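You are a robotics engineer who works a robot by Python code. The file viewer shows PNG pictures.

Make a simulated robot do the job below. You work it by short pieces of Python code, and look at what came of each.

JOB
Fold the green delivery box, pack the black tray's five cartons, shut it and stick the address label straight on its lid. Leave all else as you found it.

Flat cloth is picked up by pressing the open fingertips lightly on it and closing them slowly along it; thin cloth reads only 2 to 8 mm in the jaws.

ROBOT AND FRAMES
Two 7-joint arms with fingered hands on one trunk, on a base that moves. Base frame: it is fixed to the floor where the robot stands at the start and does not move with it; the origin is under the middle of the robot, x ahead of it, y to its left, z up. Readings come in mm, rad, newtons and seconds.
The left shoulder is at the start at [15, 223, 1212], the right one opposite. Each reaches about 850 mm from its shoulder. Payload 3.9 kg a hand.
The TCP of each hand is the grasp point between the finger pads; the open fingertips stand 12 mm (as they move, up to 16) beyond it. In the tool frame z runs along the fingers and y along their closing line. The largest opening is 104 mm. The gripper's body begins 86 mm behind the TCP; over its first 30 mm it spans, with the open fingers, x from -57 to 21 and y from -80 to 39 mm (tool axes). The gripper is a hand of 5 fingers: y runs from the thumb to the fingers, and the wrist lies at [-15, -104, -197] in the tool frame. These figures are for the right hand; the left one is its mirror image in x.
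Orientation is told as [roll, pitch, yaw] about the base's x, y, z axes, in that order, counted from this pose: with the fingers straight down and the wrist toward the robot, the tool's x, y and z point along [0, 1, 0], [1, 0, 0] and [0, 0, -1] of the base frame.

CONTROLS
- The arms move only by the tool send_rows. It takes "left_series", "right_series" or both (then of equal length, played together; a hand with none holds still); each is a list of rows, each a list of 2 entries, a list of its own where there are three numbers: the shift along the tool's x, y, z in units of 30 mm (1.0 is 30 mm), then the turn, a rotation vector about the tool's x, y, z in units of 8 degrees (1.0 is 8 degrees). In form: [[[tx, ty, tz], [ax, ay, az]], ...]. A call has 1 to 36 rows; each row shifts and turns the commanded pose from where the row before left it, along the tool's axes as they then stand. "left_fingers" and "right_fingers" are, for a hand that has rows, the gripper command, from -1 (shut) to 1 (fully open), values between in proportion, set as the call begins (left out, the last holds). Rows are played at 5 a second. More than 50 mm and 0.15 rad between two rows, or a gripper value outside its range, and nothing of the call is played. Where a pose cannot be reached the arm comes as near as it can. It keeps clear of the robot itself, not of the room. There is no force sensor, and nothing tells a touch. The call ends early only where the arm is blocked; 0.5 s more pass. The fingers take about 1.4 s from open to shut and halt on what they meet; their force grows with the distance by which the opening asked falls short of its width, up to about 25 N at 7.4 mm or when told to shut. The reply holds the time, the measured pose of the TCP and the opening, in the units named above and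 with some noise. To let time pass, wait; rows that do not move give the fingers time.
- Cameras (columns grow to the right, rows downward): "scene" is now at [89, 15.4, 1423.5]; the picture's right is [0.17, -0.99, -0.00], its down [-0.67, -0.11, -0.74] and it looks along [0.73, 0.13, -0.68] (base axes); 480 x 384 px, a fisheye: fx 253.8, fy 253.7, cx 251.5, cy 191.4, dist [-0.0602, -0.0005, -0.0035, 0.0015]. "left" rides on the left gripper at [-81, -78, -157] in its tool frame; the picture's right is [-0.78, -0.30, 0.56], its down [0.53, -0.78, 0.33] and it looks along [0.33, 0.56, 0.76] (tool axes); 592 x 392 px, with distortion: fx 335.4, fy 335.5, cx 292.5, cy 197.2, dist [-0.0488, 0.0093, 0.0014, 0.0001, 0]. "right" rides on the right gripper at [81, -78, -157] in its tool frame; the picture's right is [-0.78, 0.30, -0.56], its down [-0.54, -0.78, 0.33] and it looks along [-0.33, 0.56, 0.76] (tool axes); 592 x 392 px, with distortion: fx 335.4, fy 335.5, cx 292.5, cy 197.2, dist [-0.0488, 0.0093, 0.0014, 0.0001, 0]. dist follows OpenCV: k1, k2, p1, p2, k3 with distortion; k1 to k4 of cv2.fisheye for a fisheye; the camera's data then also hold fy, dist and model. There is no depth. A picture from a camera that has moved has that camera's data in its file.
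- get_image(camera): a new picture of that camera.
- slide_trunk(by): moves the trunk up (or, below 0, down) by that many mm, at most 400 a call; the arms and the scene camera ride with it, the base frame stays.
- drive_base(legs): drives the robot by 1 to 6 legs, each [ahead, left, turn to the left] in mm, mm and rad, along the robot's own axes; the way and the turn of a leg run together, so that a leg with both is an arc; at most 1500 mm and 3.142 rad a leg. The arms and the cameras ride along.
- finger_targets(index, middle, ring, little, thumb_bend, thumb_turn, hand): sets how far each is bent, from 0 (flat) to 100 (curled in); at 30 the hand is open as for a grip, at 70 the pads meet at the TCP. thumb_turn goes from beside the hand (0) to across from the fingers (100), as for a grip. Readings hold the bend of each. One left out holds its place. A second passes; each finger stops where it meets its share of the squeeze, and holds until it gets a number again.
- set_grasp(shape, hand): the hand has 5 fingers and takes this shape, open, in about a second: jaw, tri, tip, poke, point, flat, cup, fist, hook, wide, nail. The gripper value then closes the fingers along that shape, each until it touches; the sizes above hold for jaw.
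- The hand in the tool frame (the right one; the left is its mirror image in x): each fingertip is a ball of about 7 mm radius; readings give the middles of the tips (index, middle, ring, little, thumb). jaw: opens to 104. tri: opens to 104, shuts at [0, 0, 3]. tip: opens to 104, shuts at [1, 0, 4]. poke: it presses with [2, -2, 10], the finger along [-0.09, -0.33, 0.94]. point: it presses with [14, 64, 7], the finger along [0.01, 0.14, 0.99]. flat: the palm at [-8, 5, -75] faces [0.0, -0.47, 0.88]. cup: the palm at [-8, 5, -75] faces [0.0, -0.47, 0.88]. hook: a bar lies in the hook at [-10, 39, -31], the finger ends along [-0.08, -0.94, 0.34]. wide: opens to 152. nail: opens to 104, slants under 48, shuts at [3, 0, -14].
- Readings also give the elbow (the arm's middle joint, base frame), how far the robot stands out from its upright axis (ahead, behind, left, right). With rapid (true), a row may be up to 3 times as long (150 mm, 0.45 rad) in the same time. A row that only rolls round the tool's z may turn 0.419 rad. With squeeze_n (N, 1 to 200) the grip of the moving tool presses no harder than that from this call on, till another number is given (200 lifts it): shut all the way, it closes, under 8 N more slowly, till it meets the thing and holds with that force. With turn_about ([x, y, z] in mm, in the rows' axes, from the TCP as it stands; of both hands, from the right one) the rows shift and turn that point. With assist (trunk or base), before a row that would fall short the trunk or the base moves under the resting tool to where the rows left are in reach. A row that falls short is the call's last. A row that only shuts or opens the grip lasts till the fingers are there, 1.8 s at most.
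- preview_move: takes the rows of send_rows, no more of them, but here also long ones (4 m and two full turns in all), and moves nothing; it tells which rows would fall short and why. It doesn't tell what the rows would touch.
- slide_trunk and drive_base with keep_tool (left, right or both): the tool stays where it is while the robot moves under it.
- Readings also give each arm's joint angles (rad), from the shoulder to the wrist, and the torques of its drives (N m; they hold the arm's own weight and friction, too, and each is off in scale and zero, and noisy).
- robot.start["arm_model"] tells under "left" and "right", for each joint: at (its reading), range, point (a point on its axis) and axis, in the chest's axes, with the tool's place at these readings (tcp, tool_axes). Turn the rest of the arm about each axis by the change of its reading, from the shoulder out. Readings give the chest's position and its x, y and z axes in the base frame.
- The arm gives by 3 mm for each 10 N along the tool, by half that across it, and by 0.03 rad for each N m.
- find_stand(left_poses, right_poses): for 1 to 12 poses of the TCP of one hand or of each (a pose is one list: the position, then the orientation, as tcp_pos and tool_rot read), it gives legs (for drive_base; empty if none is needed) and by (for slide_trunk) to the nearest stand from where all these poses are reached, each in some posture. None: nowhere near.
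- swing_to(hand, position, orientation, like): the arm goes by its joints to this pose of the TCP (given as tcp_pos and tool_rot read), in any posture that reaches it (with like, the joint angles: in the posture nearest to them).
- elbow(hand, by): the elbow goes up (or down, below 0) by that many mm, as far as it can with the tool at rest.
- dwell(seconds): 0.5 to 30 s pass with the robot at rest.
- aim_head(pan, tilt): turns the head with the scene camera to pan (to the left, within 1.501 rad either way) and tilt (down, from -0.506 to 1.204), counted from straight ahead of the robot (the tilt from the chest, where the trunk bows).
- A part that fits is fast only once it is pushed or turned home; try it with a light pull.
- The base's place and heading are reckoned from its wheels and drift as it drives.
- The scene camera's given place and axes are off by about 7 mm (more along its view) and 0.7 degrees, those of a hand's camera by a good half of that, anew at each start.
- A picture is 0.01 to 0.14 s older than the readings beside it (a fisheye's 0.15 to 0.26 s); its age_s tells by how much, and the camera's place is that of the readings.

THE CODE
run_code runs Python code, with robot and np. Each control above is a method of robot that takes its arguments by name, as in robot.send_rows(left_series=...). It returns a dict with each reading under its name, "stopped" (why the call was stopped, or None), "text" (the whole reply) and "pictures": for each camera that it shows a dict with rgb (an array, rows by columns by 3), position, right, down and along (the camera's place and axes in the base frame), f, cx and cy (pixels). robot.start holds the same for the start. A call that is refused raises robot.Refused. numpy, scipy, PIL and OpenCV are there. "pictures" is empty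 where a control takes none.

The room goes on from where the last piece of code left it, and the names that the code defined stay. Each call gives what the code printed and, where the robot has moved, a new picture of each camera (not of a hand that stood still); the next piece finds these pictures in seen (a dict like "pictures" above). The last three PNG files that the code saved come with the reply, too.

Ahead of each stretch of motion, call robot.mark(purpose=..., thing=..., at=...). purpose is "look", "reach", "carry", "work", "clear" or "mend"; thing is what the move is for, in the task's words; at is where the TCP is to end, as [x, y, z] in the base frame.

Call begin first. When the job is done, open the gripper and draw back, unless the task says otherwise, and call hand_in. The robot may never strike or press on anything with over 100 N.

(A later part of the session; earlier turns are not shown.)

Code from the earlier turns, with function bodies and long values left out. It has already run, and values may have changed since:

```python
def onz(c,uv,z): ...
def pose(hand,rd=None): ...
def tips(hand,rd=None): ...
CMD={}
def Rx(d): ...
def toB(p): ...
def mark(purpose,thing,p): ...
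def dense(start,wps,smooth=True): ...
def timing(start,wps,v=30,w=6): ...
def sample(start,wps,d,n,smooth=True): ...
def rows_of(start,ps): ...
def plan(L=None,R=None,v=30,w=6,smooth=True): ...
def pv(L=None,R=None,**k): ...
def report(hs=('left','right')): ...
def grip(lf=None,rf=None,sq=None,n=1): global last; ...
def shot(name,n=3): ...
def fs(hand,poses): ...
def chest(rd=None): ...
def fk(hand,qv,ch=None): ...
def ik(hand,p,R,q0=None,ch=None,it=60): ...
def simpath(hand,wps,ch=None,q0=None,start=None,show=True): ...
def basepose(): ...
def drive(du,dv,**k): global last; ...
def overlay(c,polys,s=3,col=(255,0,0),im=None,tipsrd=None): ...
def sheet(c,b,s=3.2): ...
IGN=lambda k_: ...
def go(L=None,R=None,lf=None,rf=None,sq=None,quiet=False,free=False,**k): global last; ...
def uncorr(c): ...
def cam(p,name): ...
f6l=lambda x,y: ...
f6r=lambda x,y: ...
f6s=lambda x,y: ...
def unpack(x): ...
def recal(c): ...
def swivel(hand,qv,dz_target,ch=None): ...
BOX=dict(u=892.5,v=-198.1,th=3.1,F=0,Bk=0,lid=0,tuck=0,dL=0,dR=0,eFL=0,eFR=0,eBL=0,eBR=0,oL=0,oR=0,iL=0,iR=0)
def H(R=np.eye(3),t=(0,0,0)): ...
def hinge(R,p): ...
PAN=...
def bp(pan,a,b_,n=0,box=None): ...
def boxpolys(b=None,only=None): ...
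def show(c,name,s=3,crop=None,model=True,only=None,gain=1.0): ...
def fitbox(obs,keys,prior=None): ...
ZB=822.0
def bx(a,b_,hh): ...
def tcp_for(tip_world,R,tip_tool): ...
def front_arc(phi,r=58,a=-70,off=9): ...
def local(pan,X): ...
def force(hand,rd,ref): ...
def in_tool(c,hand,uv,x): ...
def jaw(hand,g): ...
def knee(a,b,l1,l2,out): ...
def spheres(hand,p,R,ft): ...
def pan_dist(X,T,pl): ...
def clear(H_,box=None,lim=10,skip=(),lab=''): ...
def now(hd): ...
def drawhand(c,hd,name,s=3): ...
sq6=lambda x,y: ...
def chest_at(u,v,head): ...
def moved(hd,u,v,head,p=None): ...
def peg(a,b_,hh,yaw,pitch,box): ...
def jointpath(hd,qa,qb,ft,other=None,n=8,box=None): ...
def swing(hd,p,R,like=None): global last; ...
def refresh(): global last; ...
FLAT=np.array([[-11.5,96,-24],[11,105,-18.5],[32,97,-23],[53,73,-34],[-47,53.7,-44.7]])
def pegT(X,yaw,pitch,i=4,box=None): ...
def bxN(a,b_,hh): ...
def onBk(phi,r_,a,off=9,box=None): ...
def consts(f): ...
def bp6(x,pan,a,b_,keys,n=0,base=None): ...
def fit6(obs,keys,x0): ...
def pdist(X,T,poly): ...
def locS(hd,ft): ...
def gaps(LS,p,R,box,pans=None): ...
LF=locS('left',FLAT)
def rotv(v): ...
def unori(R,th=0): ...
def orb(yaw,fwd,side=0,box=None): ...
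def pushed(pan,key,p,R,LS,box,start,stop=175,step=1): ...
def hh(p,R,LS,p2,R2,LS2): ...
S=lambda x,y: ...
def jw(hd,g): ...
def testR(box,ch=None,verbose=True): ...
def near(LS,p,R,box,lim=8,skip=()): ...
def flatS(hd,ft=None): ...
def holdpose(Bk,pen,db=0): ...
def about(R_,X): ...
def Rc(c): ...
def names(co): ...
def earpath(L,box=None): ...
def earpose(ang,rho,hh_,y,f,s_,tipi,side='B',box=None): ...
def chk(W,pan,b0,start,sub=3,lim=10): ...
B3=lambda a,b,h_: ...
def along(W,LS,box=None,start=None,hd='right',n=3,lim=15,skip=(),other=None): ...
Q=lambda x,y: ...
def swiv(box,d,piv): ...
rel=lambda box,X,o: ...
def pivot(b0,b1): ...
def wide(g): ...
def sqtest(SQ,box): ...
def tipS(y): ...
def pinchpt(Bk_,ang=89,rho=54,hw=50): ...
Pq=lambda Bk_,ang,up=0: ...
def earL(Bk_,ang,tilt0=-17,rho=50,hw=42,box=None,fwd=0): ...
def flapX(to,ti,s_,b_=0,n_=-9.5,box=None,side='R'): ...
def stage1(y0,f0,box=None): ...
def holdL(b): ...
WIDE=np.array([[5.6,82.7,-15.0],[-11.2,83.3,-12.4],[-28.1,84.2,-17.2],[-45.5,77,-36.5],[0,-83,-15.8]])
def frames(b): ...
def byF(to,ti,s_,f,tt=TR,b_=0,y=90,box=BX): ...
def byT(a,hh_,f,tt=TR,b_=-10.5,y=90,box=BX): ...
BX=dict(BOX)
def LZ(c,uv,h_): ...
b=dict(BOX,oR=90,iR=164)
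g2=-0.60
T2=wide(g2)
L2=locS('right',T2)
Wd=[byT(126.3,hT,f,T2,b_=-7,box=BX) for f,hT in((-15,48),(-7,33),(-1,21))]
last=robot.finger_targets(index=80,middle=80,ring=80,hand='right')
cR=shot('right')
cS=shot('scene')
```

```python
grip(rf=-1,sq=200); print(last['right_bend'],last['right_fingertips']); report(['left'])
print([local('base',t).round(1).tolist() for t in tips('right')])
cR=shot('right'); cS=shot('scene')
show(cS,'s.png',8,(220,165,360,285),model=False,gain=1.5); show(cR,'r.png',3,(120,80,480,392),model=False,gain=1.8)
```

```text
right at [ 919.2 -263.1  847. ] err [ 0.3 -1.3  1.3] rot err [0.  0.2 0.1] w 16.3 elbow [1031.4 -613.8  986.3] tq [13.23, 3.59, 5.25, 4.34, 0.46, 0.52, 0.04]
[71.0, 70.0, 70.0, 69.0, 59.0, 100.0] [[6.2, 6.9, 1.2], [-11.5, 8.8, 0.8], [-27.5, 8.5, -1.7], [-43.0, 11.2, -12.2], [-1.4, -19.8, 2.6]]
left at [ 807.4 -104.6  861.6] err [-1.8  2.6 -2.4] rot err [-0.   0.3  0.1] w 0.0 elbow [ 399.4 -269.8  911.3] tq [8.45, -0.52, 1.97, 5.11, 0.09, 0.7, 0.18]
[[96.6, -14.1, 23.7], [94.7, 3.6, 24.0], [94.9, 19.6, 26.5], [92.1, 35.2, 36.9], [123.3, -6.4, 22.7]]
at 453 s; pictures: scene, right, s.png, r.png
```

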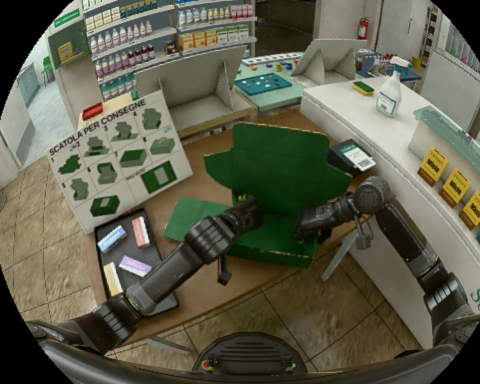

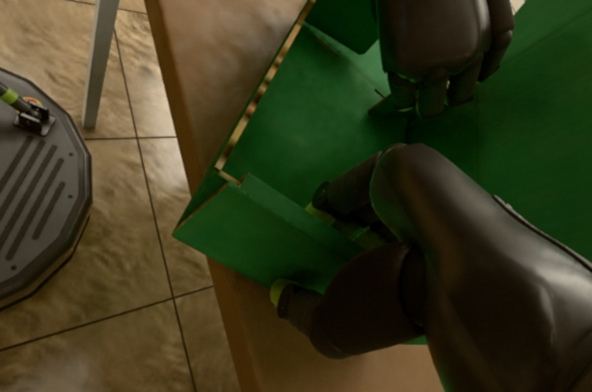

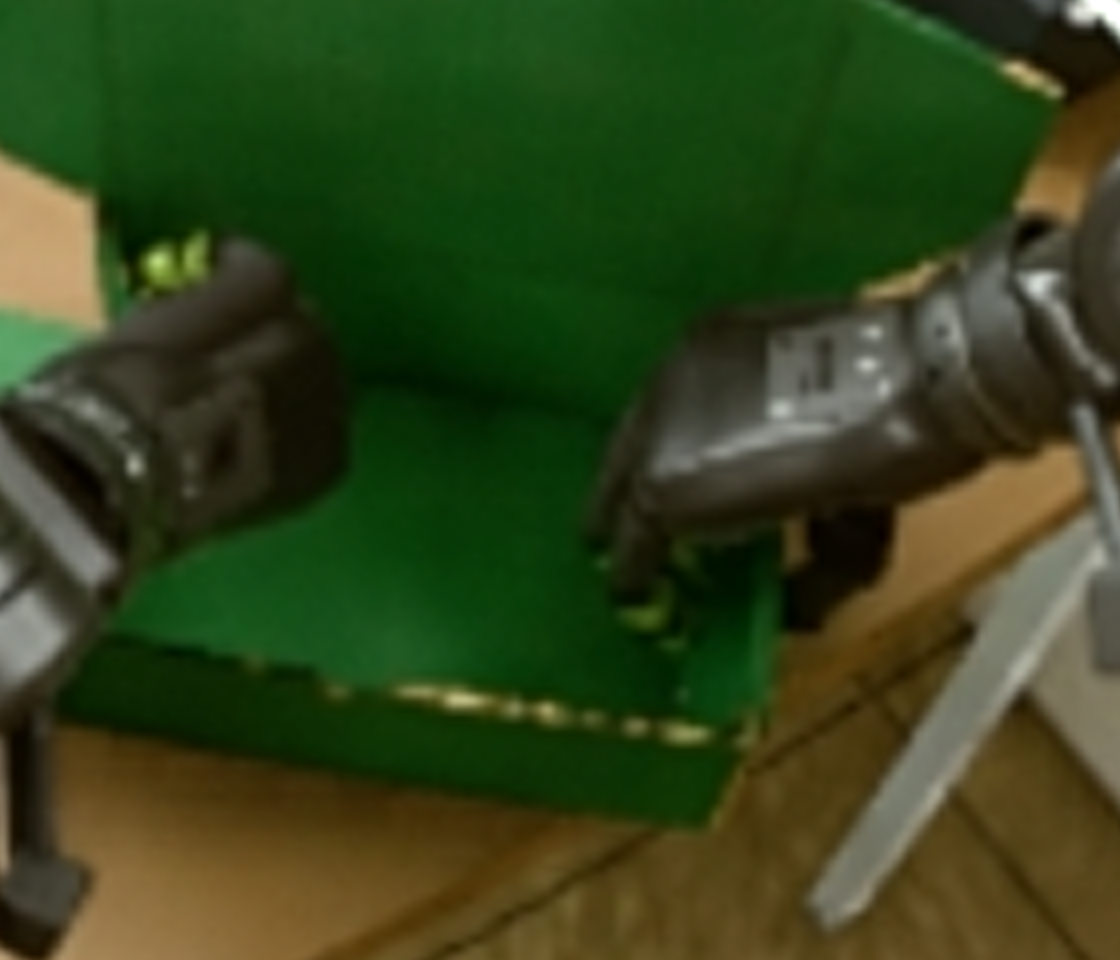

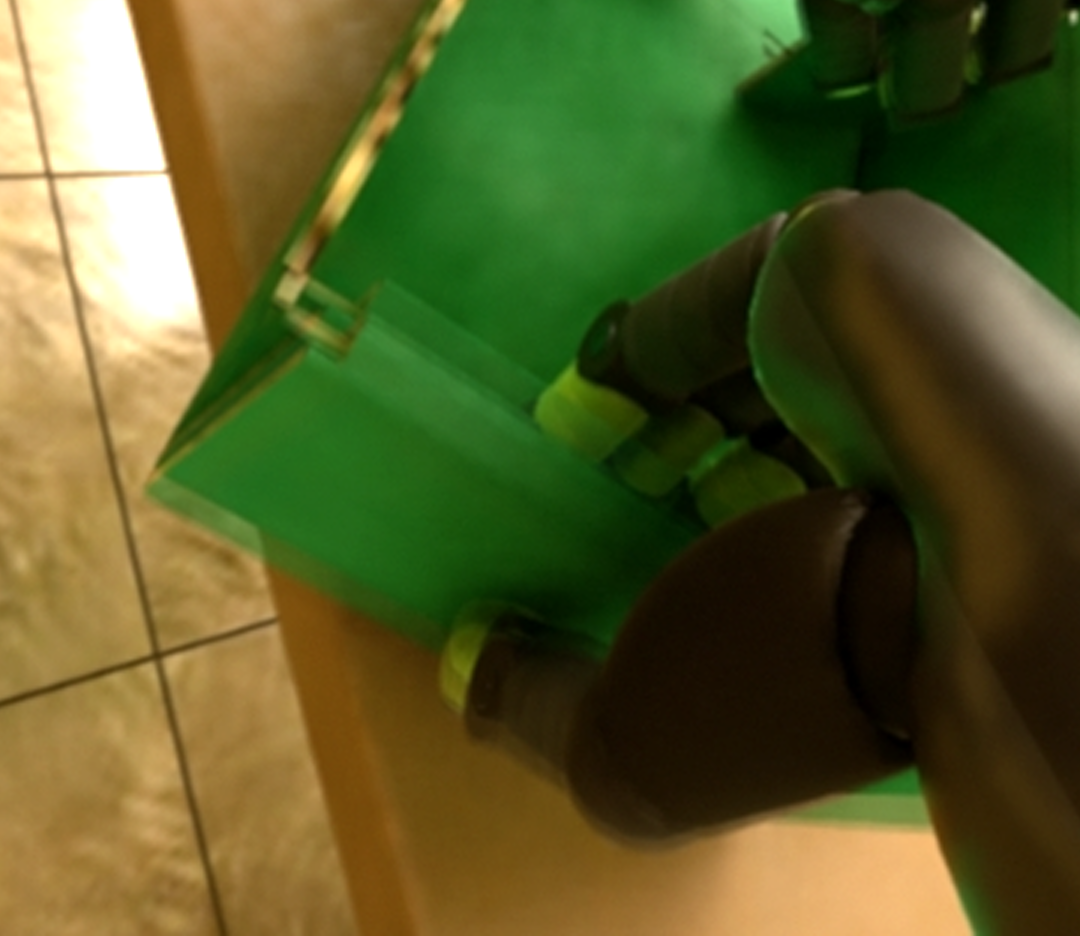

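```python
last=robot.dwell(seconds=0.6); report(); print(last['right_bend'],last['right_fingertips'],last['left_fingertips'])
print([local('base',t).round(1).tolist() for t in tips('right')])
cR=shot('right'); cS=shot('scene'); cL=shot('left')
show(cS,'s.png',8,(220,165,360,285),model=False,gain=1.5); show(cR,'r.png',2,model=True,gain=1.8); show(cL,'l.png',2,model=True,gain=1.8)
```

```text
left at [ 807.3 -104.9  863. ] err [-1.9  2.3 -1. ] rot err [0.1 0.2 0.3] w 0.0 elbow [ 399.4 -269.8  911.3] tq [8.09, -0.75, 1.35, 5.06, 0.37, 0.81, 0.19]
right at [ 918.3 -263.8  846.5] err [-0.6 -2.   0.8] rot err [-0.2  0.1  0.1] w 8.9 elbow [1031.4 -613.8  986.3] tq [15.75, 3.49, 6.98, 4.51, 0.4, 0.67, -0.1]
[72.0, 72.0, 70.0, 70.0, 64.0, 100.0] [[3.6, 1.8, 0.4], [-8.0, 3.8, -0.6], [-26.8, 8.2, -1.2], [-43.3, 7.4, -11.7], [-1.1, -15.8, 2.5]] [[-5.0, 4.3, 3.2], [10.3, 1.7, 4.2], [26.5, -0.7, -1.4], [41.4, 2.2, -11.4], [-0.2, -9.1, 2.8]]
[[101.4, -12.6, 24.1], [99.4, -1.0, 25.0], [95.0, 17.8, 25.4], [95.6, 34.4, 35.9], [119.1, -7.9, 22.3]]
at 454 s; pictures: scene, right, s.png, r.png, l.png
```

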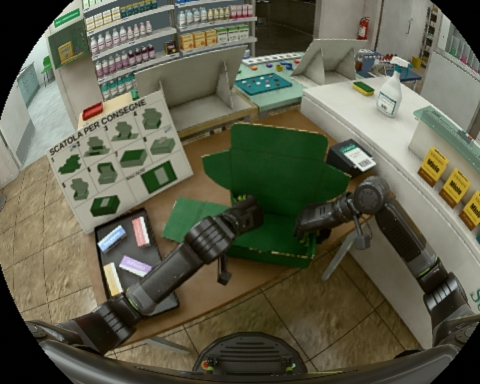

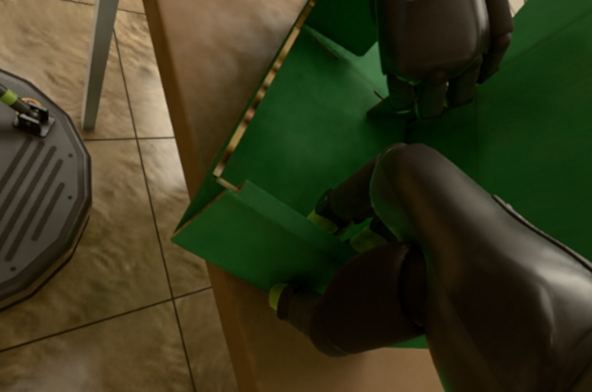

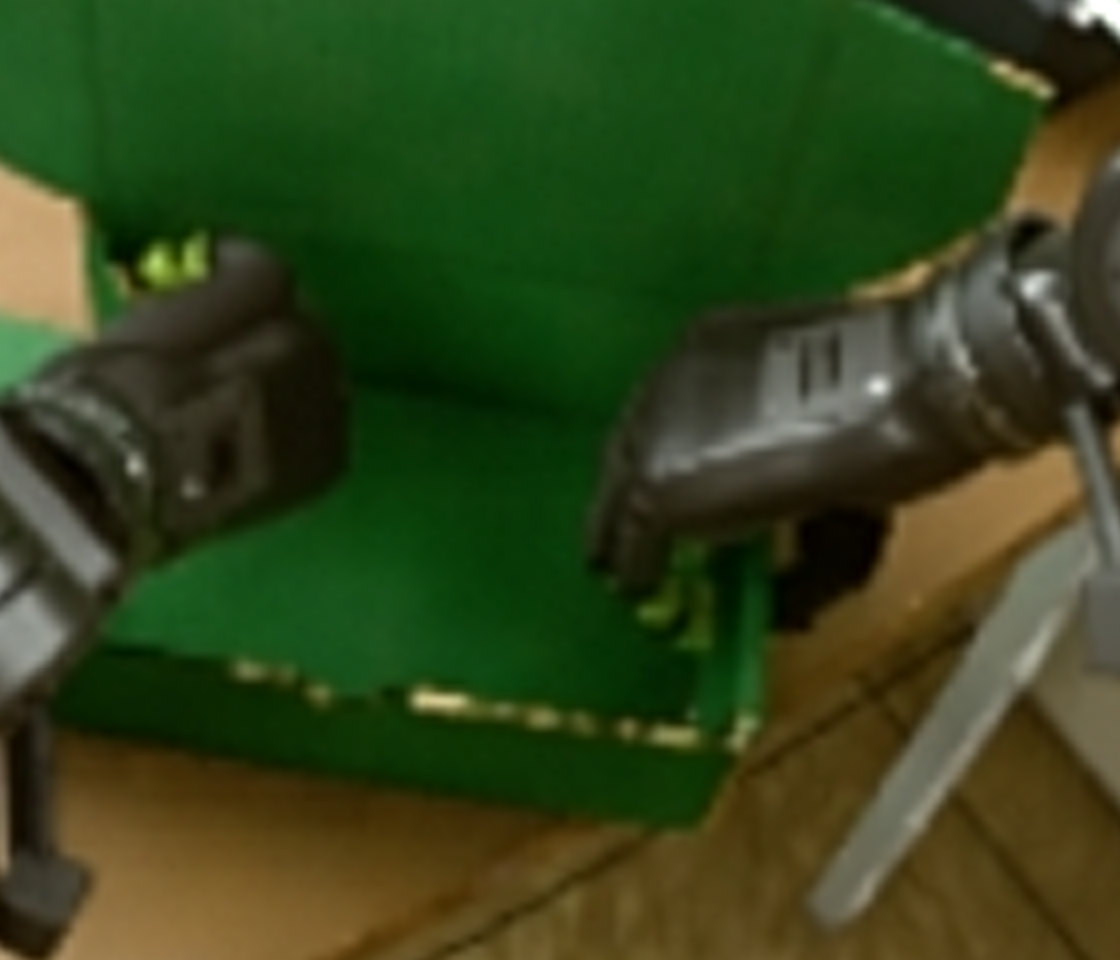

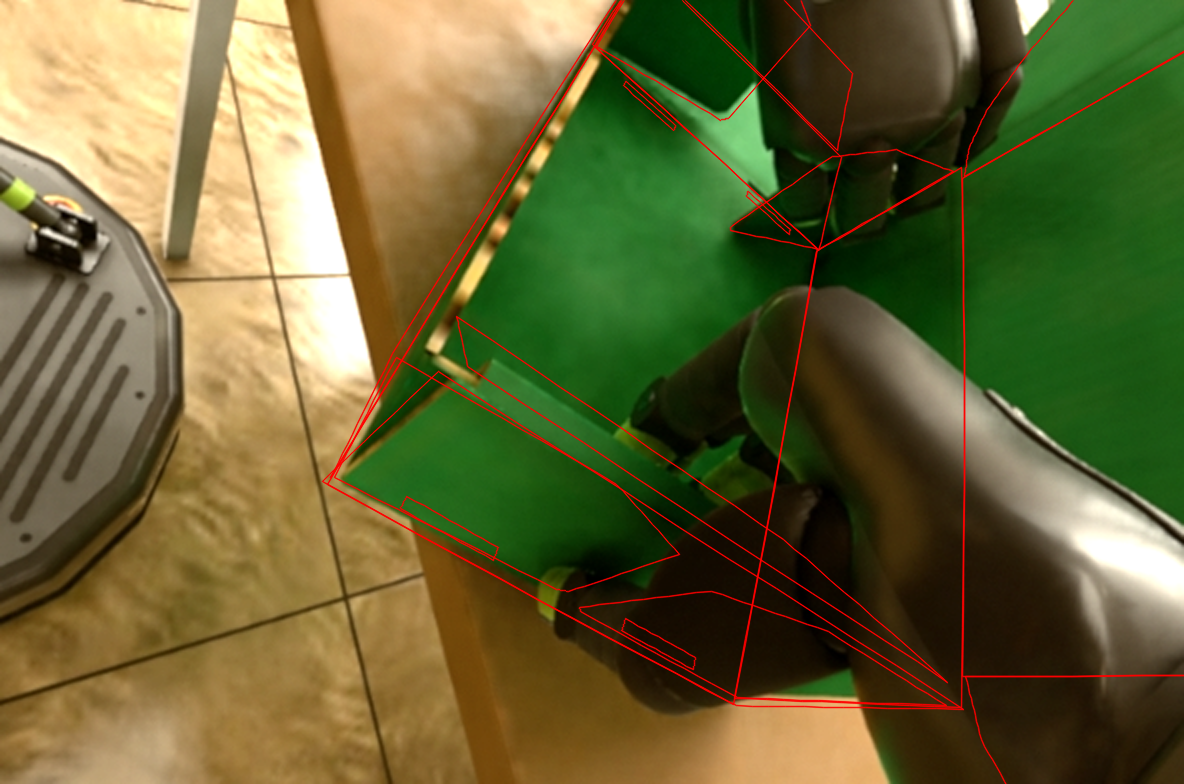

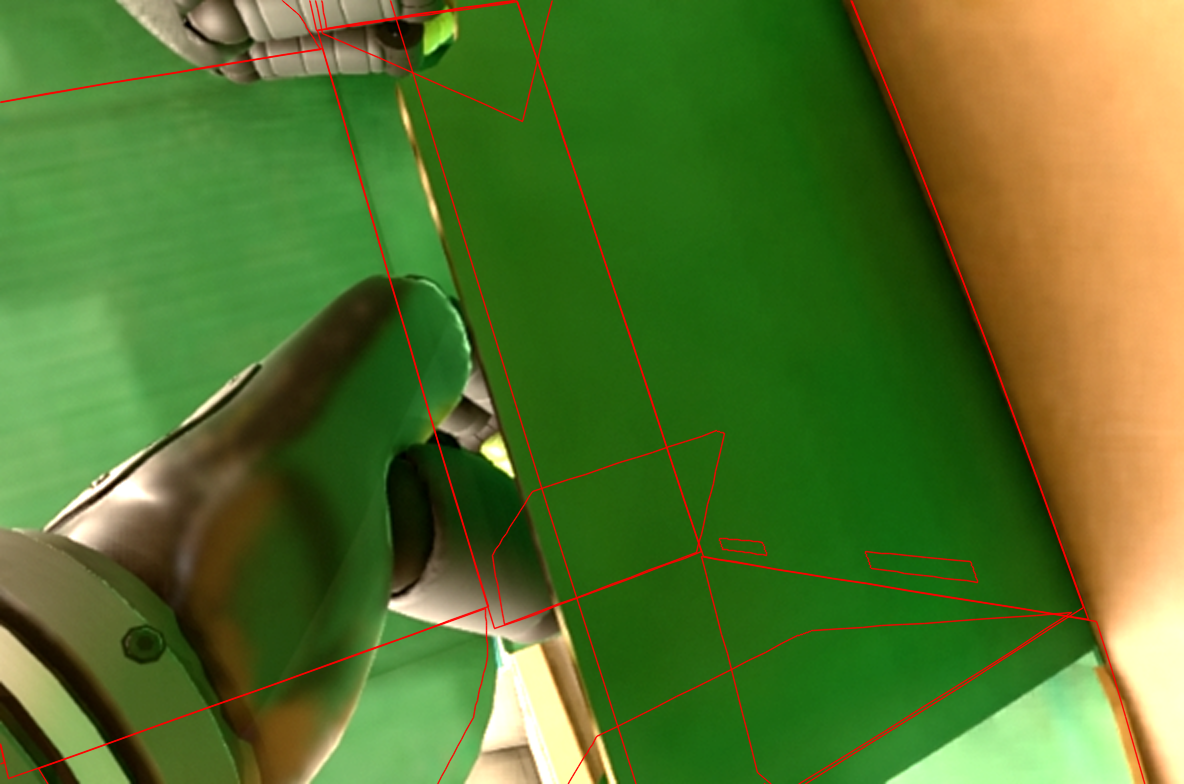

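```python
print(last['text'][-600:])
p,R_=CMD['right']; pd=p+[0,0,-7]
mark('work','right side wall of the green box',pd)
go(R=[(pd,R_)],v=3); print(last['text'][-400:]); print(last['right_fingertips'])
cR=shot('right'); cS=shot('scene')
show(cS,'s.png',14,(280,205,330,275),model=False,gain=2); show(cR,'r.png',6,(150,130,350,330),model=False,gain=2.2)
```

```text
0, 70.0, 64.0, 100.0]
right_fingertips: [[3.6, 1.8, 0.4], [-8.0, 3.8, -0.6], [-26.8, 8.2, -1.2], [-43.3, 7.4, -11.7], [-1.1, -15.8, 2.5]]
right_joint angles: [0.489, 0.693, -0.6, 1.857, 1.244, -1.332, -0.691]
right_joint torques: [15.75, 3.49, 6.98, 4.51, 0.4, 0.67, -0.1]
right_elbow: [1163.3, -295.6, 986.3]
trunk travel left (down, up): [-324.0, 67.0]
robot x, y, heading: [716.4, -342.4, 1.345]
stands out: [506.0, 353.0, 368.0, 504.0]
chest position: [711.0, -366.3, 1208.6]
chest axes: [[0.2277, 0.9736, -0.018], [-0.9737, 0.2277, 0.0006], [0.0047, 0.0174, 0.9998]]
head pan, tilt: [0.0, 0.848]
right at [ 918.7 -261.9  845.4] err [-0.2 -0.1  6.7] rot err [ 0.1 -0.1  0. ] w 8.0 elbow [1028.1 -611.6  983.2] tq [9.43, 2.63, 2.43, 1.39, -0.56, 0.3, -0.12]
, -0.12]
right_elbow: [1159.5, -294.4, 983.2]
right joints allow a turn about the tool's z of: [2.443, -2.793]
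trunk travel left (down, up): [-324.0, 67.0]
robot x, y, heading: [716.5, -342.5, 1.345]
stands out: [506.0, 354.0, 369.0, 503.0]
chest position: [711.8, -367.7, 1209.3]
chest axes: [[0.2279, 0.9735, -0.017], [-0.9737, 0.228, 0.0004], [0.0043, 0.0165, 0.9999]]
head pan, tilt: [0.0, 0.848]
[[8.0, 2.3, -0.1], [-11.0, 2.1, -0.6], [-27.0, 5.5, -2.2], [-43.3, 7.4, -11.7], [-1.1, -15.8, 2.5]]
at 455 s; pictures: scene, s.png, r.png
```

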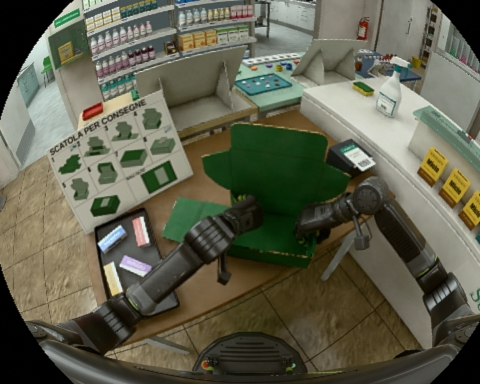

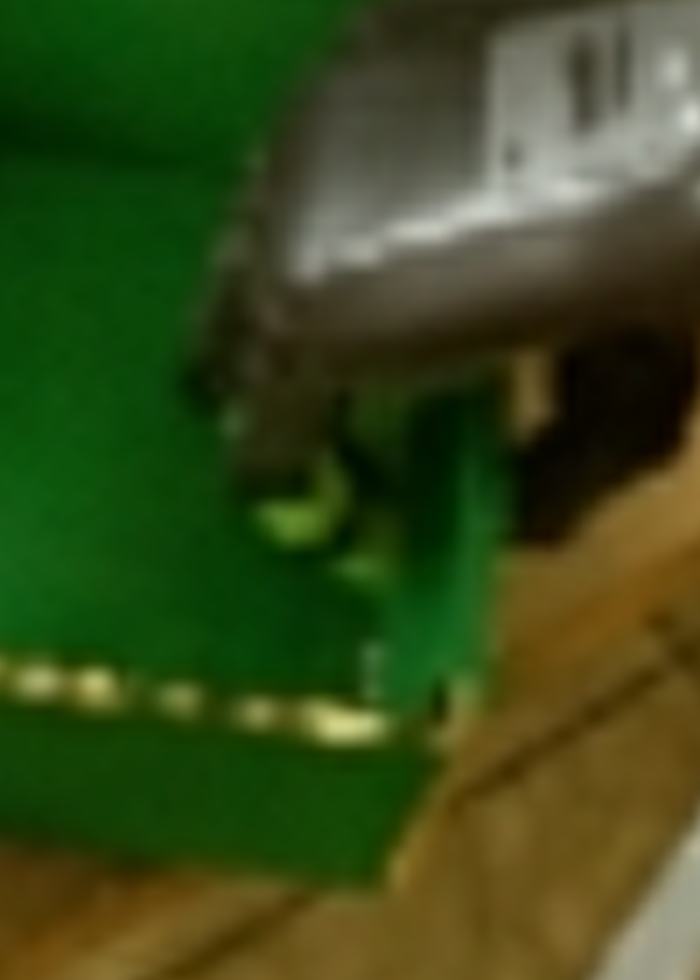

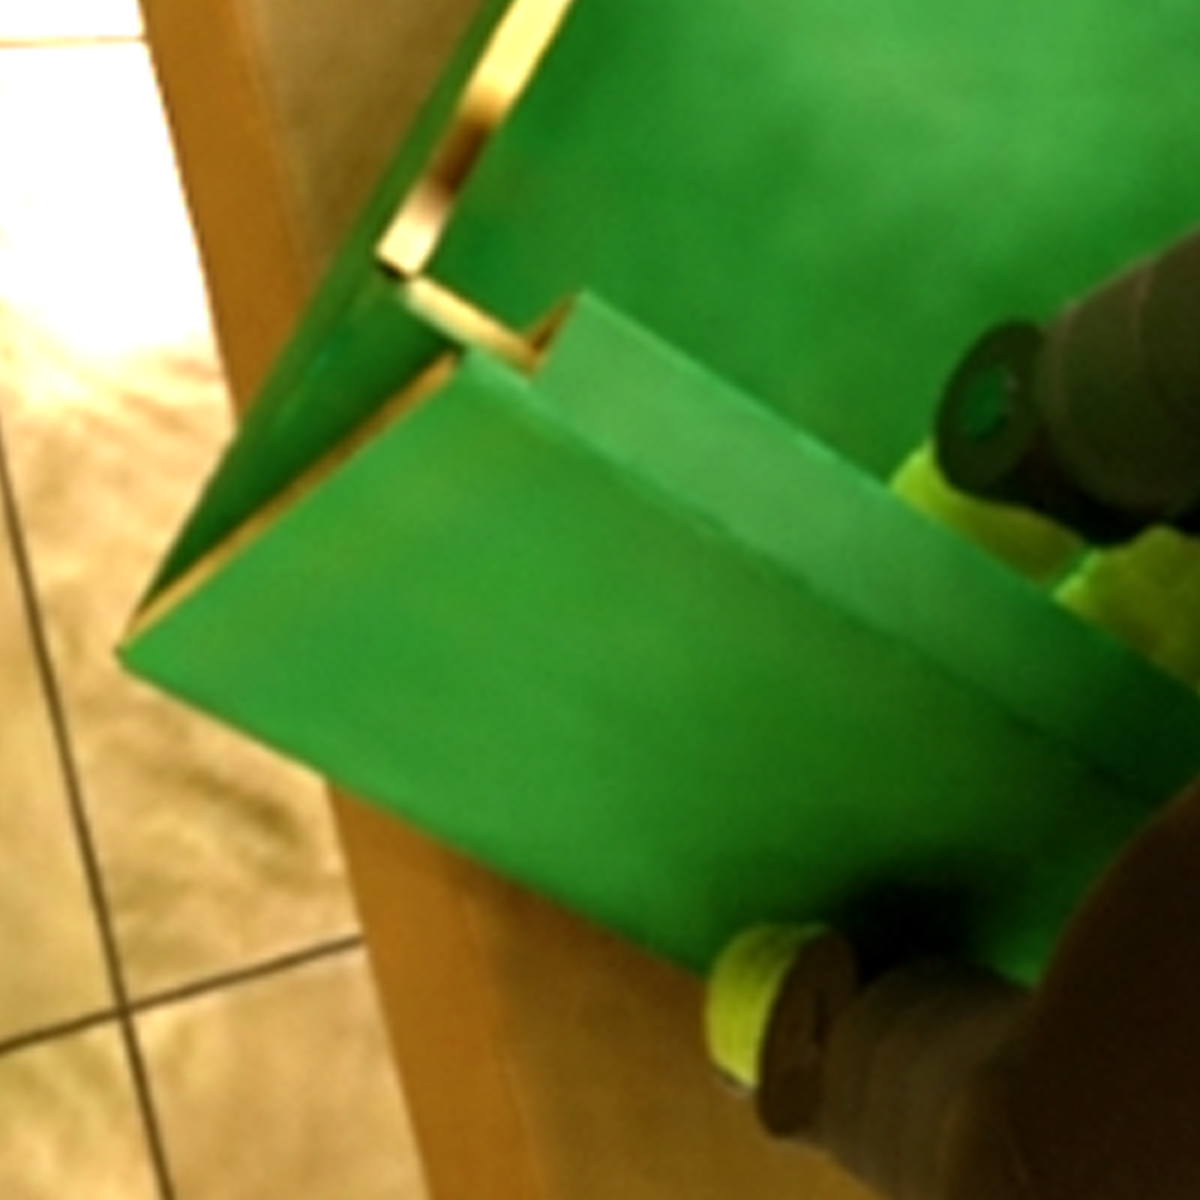

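```python
cS=shot('scene'); show(cS,'s.png',5,(120,90,380,310),model=False,gain=1.3)
BOX.update(iR=180,oR=90)
print(last['left_joint angles'],last['right_joint angles'],last['left_shape'])
```

```text
[0.351, 0.274, -0.799, 1.934, 0.01, -1.049, -0.689] [0.489, 0.689, -0.602, 1.852, 1.239, -1.325, -0.7] jaw
at 455 s; pictures: s.png
```

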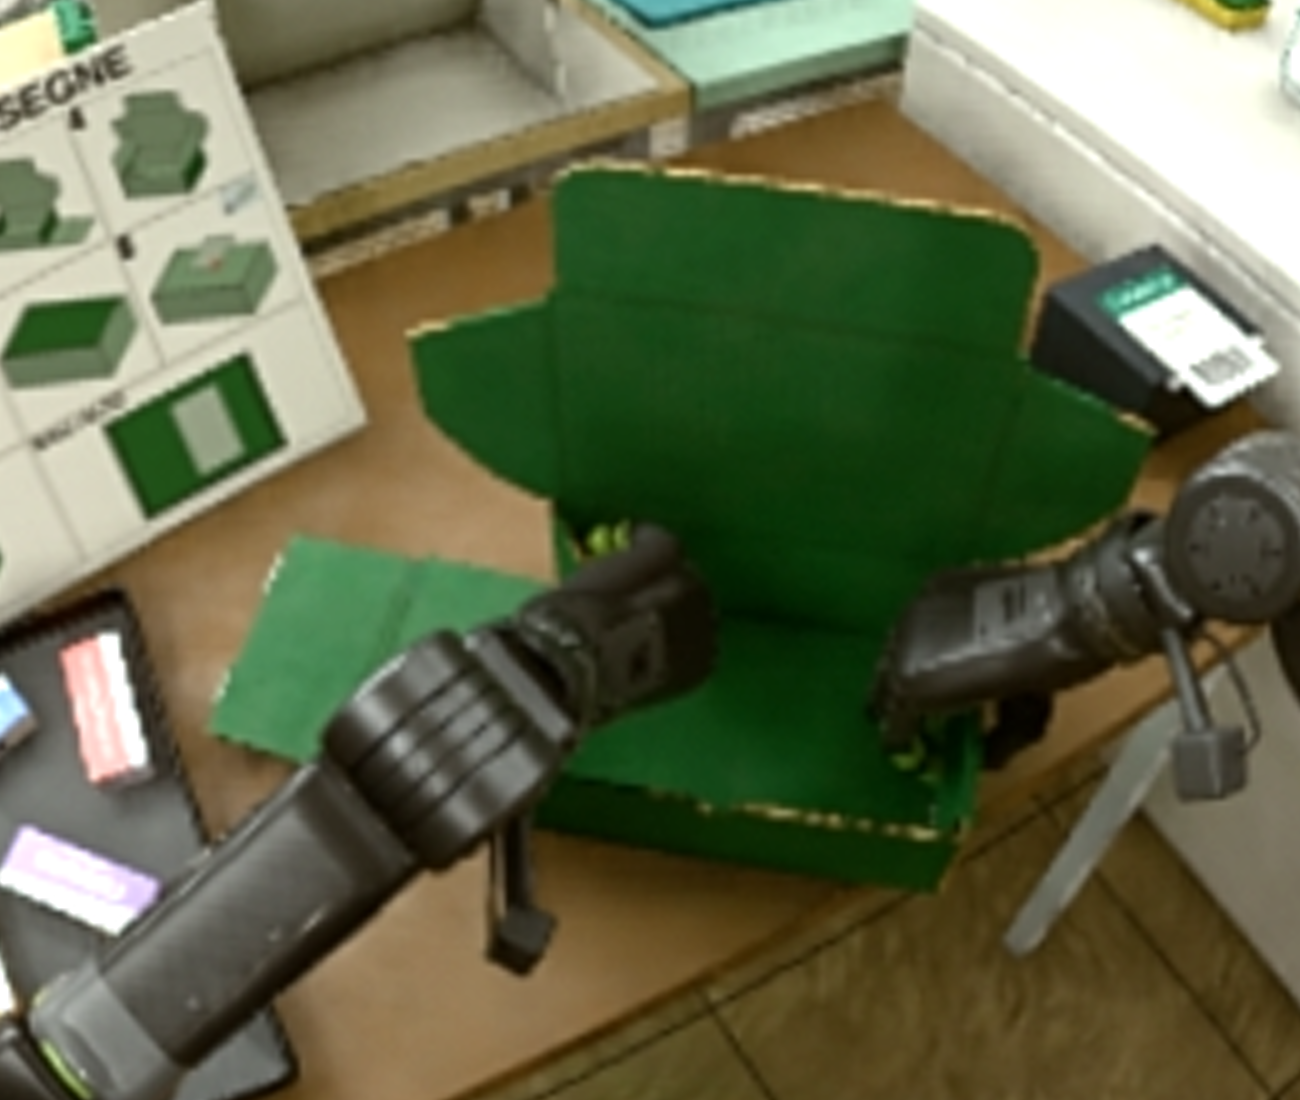

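```python
cR=shot('right'); cL=shot('left')
fitbox([(cR,'oR',116.5,-77.4,(170.3,239)),(cS,'base',116.5,-76,S(936,890)),(cS,'F',114.5,-152,S(962,836)),(cR,'F',114.5,-152,(214.5,174.5)),(cS,'dR',174,270.4,S(1155,434)),(cS,'dL',-174,270.4,S(407,336)),(cS,'Bk',-114.5,155,S(551,500)),
 (cS,'iL',-278,-70.5,S(210,734)),(cS,'iL',-278,70.5,S(291,536)),(cL,'base',-116.5,-76,Q(1092,622))],['u','v','th','Bk','F','oL'])
show(cS,'s.png',5,(120,90,380,310),gain=1.3)
Tb=frames(BOX)['base']; pr,Rr=pose('right'); HR=np.linalg.inv(Tb)@H(CMD['right'][1],pr); print(HR[:3,3],unori(Rr,BOX['th']))
def holdR(b,dz=0,df=0):
    T=frames(b)['base']@HR; return T[:3,3]+[0,0,dz],T[:3,:3]@Rx(df)
print(unori(holdR(BOX,df=5)[1],BOX['th']))
WL=np.array(WIDE)*[-1,1,1]; LWL=locS('left',WL); TL=np.array([[-6,28.4,4.1],[11.2,27.6,4],[26.9,28.9,.2],[43.3,30,-11.8],[0,-29.6,2.8]]); LTL=locS('left',TL)
def byFL(to,ti,s_,f,tt=TL,b_=0,y=-90,box=None,sd=0):
    X,b=flapX(to,ti,s_,b_,box=box,side='L'); R_=orb(y,f,sd,box); return (tcp_for(X,R_,tt[1]),R_),b
def byTL(a,hh_,f,tt=TL,b_=-8,y=-90,box=None):
    R_=orb(y,f,0,box); return (tcp_for(bp('base',-a,b_,hh_,box),R_,tt[4]),R_)
for u,v,th in((900,-195,-10),(900,-205,0),(890,-212,10)):
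    b=dict(BOX,u=u,v=v,th=th); print('----',u,v,th,'corner',bp('iL',-278,-70.5,0,b).round())
    simpath('right',[holdR(b)],q0=last['right_joint angles']); pv(R=[holdR(b)])
    Wl=[byFL(35,-2,46,54,box=b)[0],byFL(60,3,42,56,box=b)[0],byFL(86,22,40,55,box=b)[0],byTL(127,66,30,box=b),byTL(126,66,-20,box=b),byTL(126,22,0,box=b)]
    simpath('left',Wl,q0=last['left_joint angles']); print([near(LTL,*w_,b,25,skip=PAN.keys()) for w_ in Wl])
```

```text
{'u': 845.5, 'v': -183.7, 'th': -40.6, 'Bk': 90.7, 'F': 83.9, 'oL': 6.2} res [-2.5  3.1  1.6  0.7  1.9  1.4 -4.   7.6  0.8 -0.9  0.9  1.2  0.6  0.2 -0.5  0.   0.9 -0.  -2.  10.7]
[106.5 -11.8  23.4] [88.7 -1.  -0.2]
[88.7 -6.   0. ]
---- 900 -195 -10 corner [ 615. -216.  839.]
right [1002.9 -225.1  845.4] err 0/0 worst 0 elbow [1041. -526. 1025.] wrist [1105. -230. 1044.] q [0.83, 0.57, -0.71, 1.24, 1.49, -1.64, -1.48]
7 rows: ['every row is in reach']
left [ 655.3 -163.2  865.8] err 0/0 worst 0 elbow [ 213. -298.  967.] wrist [ 440. -110.  897.] q [-0.05, 0.76, -0.38, 1.75, 2.44, -0.84, -1.83]
left [ 697.7 -170.7  905.1] err 0/0 worst 0 elbow [ 230. -283.  962.] wrist [ 482. -117.  929.] q [0.05, 0.74, -0.45, 1.84, 2.39, -0.72, -1.72]
left [ 763.2 -182.3  923.9] err 0/0 worst 0 elbow [ 270. -251.  956.] wrist [ 548. -129.  951.] q [0.24, 0.67, -0.64, 1.86, 2.24, -0.55, -1.55]
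left [ 797.4 -185.   905.2] err 0/0 worst 0 elbow [ 314. -128. 1069.] wrist [ 614. -137. 1024.] q [0.96, 0.78, -1.41, 1.93, 1.33, -0.3, -0.29]
left [ 802.9 -186.   880.5] err 0/0 worst 0 elbow [ 479. -105. 1118.] wrist [ 775. -166. 1102.] q [1.29, 0.33, -1.53, 1.65, 1.26, -1.24, 0.1]
left [ 803.7 -186.1  846.8] err 0/0 worst 0 elbow [ 405. -111. 1075.] wrist [ 703. -153. 1044.] q [1.11, 0.52, -1.49, 1.78, 1.11, -0.85, 0.03]
[{'table': (12, 'Ttip'), 'tray': (-4, 'wrist')}, {}, {}, {}, {}, {'table': (15, 'Itip')}]
---- 900 -205 0 corner [ 623. -276.  839.]
right [1006.5 -216.8  845.4] err 0/0 worst 0 elbow [1036. -498. 1036.] wrist [1108. -204. 1044.] q [0.91, 0.51, -0.76, 1.11, 1.49, -1.73, -1.67]
8 rows: ['every row is in reach']
left [ 653.5 -216.2  865.8] err 0/0 worst 0 elbow [ 192. -195. 1081.] wrist [ 432. -201.  897.] q [0.59, 1.15, -1.59, 1.99, 0.84, 0.63, -0.11]
left [ 696.6 -216.2  905.1] err 0/0 worst 0 elbow [ 207. -188. 1070.] wrist [ 475. -201.  929.] q [0.62, 1.09, -1.5, 2.07, 0.96, 0.5, -0.19]
left [ 763.1 -216.2  923.9] err 0/0 worst 0 elbow [ 249. -184. 1029.] wrist [ 542. -201.  951.] q [0.58, 0.91, -1.32, 2.06, 1.19, 0.27, -0.4]
left [ 797.2 -213.   905.2] err 0/0 worst 0 elbow [ 328. -262.  926.] wrist [ 608. -198. 1024.] q [0.28, 0.47, -0.67, 2.1, 0.82, -0.8, -0.24]
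left [ 802.8 -213.   880.5] err 0/0 worst 0 elbow [ 495. -195.  980.] wrist [ 772. -198. 1102.] q [0.77, 0.13, -0.92, 1.73, 0.73, -1.74, 0.05]
left [ 803.6 -213.   846.8] err 0/0 worst 0 elbow [ 415. -222.  941.] wrist [ 699. -198. 1044.] q [0.54, 0.3, -0.86, 1.9, 0.66, -1.33, -0.04]
[{'table': (12, 'Ttip'), 'tray': (-4, 'wrist')}, {}, {}, {}, {}, {'table': (15, 'Itip')}]
---- 890 -212 10 corner [ 629. -330.  839.]
right [ 997.  -205.1  845.4] err 0/0 worst 0 elbow [1025. -470. 1046.] wrist [1094. -175. 1044.] q [0.98, 0.43, -0.82, 1.0, 1.48, -1.79, -1.82]
10 rows: ['every row is in reach']
left [ 649.2 -265.8  865.8] err 0/0 worst 0 elbow [ 153. -315. 1020.] wrist [ 429. -289.  897.] q [-0.27, 0.98, -0.79, 2.15, 0.7, 0.39, -0.28]
left [ 691.6 -258.4  905.1] err 0/0 worst 0 elbow [ 176. -323.  989.] wrist [ 470. -282.  929.] q [-0.21, 0.87, -0.72, 2.22, 0.75, 0.2, -0.32]
left [ 757.1 -246.8  923.9] err 0/0 worst 0 elbow [ 242. -341.  932.] wrist [ 536. -271.  951.] q [-0.11, 0.6, -0.66, 2.2, 0.75, -0.1, -0.37]
left [ 790.2 -237.7  905.2] err 0/0 worst 0 elbow [ 351. -361.  889.] wrist [ 601. -256. 1024.] q [0.02, 0.25, -0.53, 2.24, 0.48, -0.95, -0.22]
left [ 795.6 -236.8  880.5] err 0/0 worst 0 elbow [ 517. -277.  932.] wrist [ 763. -227. 1102.] q [0.53, -0.06, -0.7, 1.82, 0.36, -1.93, 0.0]
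left [ 796.5 -236.6  846.8] err 0/0 worst 0 elbow [ 436. -313.  898.] wrist [ 691. -240. 1044.] q [0.28, 0.1, -0.67, 2.01, 0.34, -1.49, -0.07]
[{'table': (12, 'Ttip'), 'tray': (9, 'wrist')}, {}, {}, {}, {}, {'table': (15, 'Itip')}]
at 455 s; pictures: scene, s.png
```

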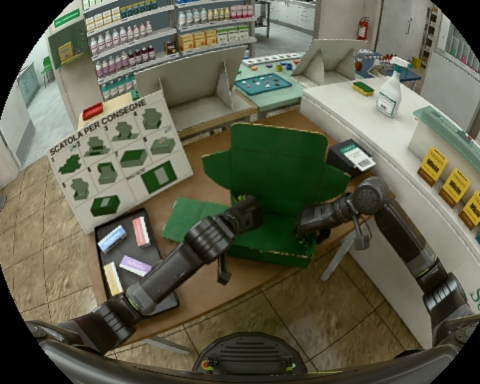

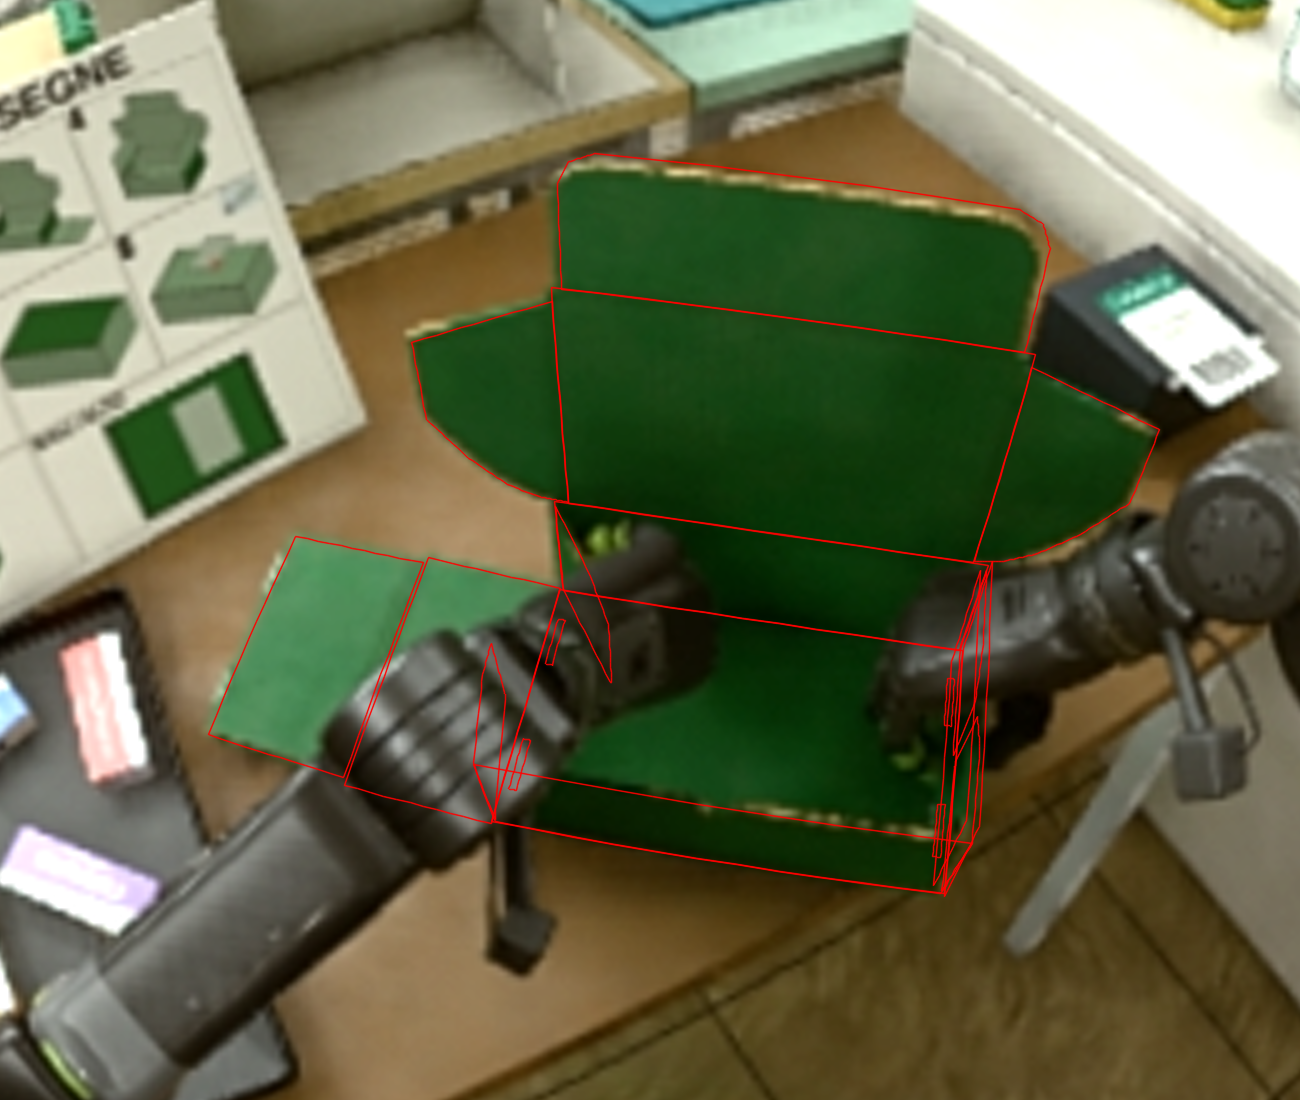

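```python
gl=-0.62; TLo=jaw('left',gl); LLo=locS('left',TLo); print(TLo)
Tl=np.linalg.inv(frames(BOX)['eBL'])@H(CMD['left'][1],CMD['left'][0])
def hl(e,dz): 
    T=frames(dict(BOX,eBL=e))['eBL']@Tl; return T[:3,3]+[0,0,dz],T[:3,:3]
for e,dz in((125,0),(120,10),(110,20),(100,27),(92,36),(90,55),(90,80)):
    p,R_=hl(e,dz); print(e,dz,local('base',p).round(),near(LLo,p,R_,dict(BOX,eBL=e-8),16),'wrist',(p+R_@[15,-104,-197]).round())
print(FLAT, LF[0].shape)
```

```text
[[ -6.   16.9   3.8]
 [ 11.   16.9   4. ]
 [ 27.2  17.9   0. ]
 [ 42.2  18.9 -13.3]
 [ -0.  -17.9   2.8]]
125 0 [-77.  35.  42.] {'Bk': (8.9, 'Ltip'), 'lid': (8.6, 'Ltip'), 'eBL': (-5.0, 'Ttip')} wrist [ 683. -224. 1006.]
120 10 [-81.  31.  52.] {'Bk': (13.0, 'Rtip'), 'lid': (12.7, 'Ltip'), 'eBL': (-5.0, 'Ttip')} wrist [ 669. -213. 1016.]
110 20 [-89.  26.  62.] {'eBL': (-5.0, 'Ttip'), 'eFL': (9.9, 'Tp')} wrist [ 643. -187. 1026.]
100 27 [-98.  23.  69.] {'eBL': (-5.0, 'Ttip'), 'eFL': (13.1, 'Td')} wrist [ 623. -156. 1034.]
92 36 [-106.   21.   78.] {'eBL': (-2.5, 'Ttip')} wrist [ 610. -130. 1043.]
90 55 [-107.   21.   97.] {'eBL': (14.8, 'Ttip')} wrist [ 607. -123. 1062.]
90 80 [-107.   21.  122.] {} wrist [ 607. -123. 1087.]
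[[-11.5  96.  -24. ]
 [ 11.  105.  -18.5]
 [ 32.   97.  -23. ]
 [ 53.   73.  -34. ]
 [-47.   53.7 -44.7]] (164, 3)
at 455 s; pictures: none, as the robot has not moved
```

```python
Wl=[hl(123,4),hl(117,13),hl(107,23),hl(96,32),hl(90,58),hl(90,95)]
pr,Rr=CMD['right']; wr=(pr+[0,0,5],Rr)
mark('clear','back-left ear of the green box',Wl[-1][0])
go(L=[(w_[0],w_[1],s_) for w_,s_ in zip(Wl,(2,8,10,12,20,25))],R=[wr]*6,lf=gl,v=12,w=5)
BOX.update(eBL=80)
cS=shot('scene'); cR=shot('right'); cL=shot('left')
show(cS,'s.png',5,(120,90,380,310),gain=1.3); show(cR,'r.png',2,gain=1.5); show(cL,'l.png',2,gain=1.3)
```

```text
left at [776.1 -97.5 959. ] err [-1.1  0.7  0.2] rot err [0.  0.1 0.1] w 20.5 elbow [ 314.4 -149.9 1027.7] tq [12.41, 3.86, 6.16, 3.03, -0.03, 0.85, 0.12]
right at [ 918.5 -261.6  845.7] err [-0.4  0.2  2. ] rot err [-0. -0. -0.] w 9.2 elbow [1028.1 -611.6  983.2] tq [12.57, 4.74, 5.63, 4.14, 0.31, 0.38, -0.04]
at 458 s; pictures: scene, left, s.png, r.png, l.png
```

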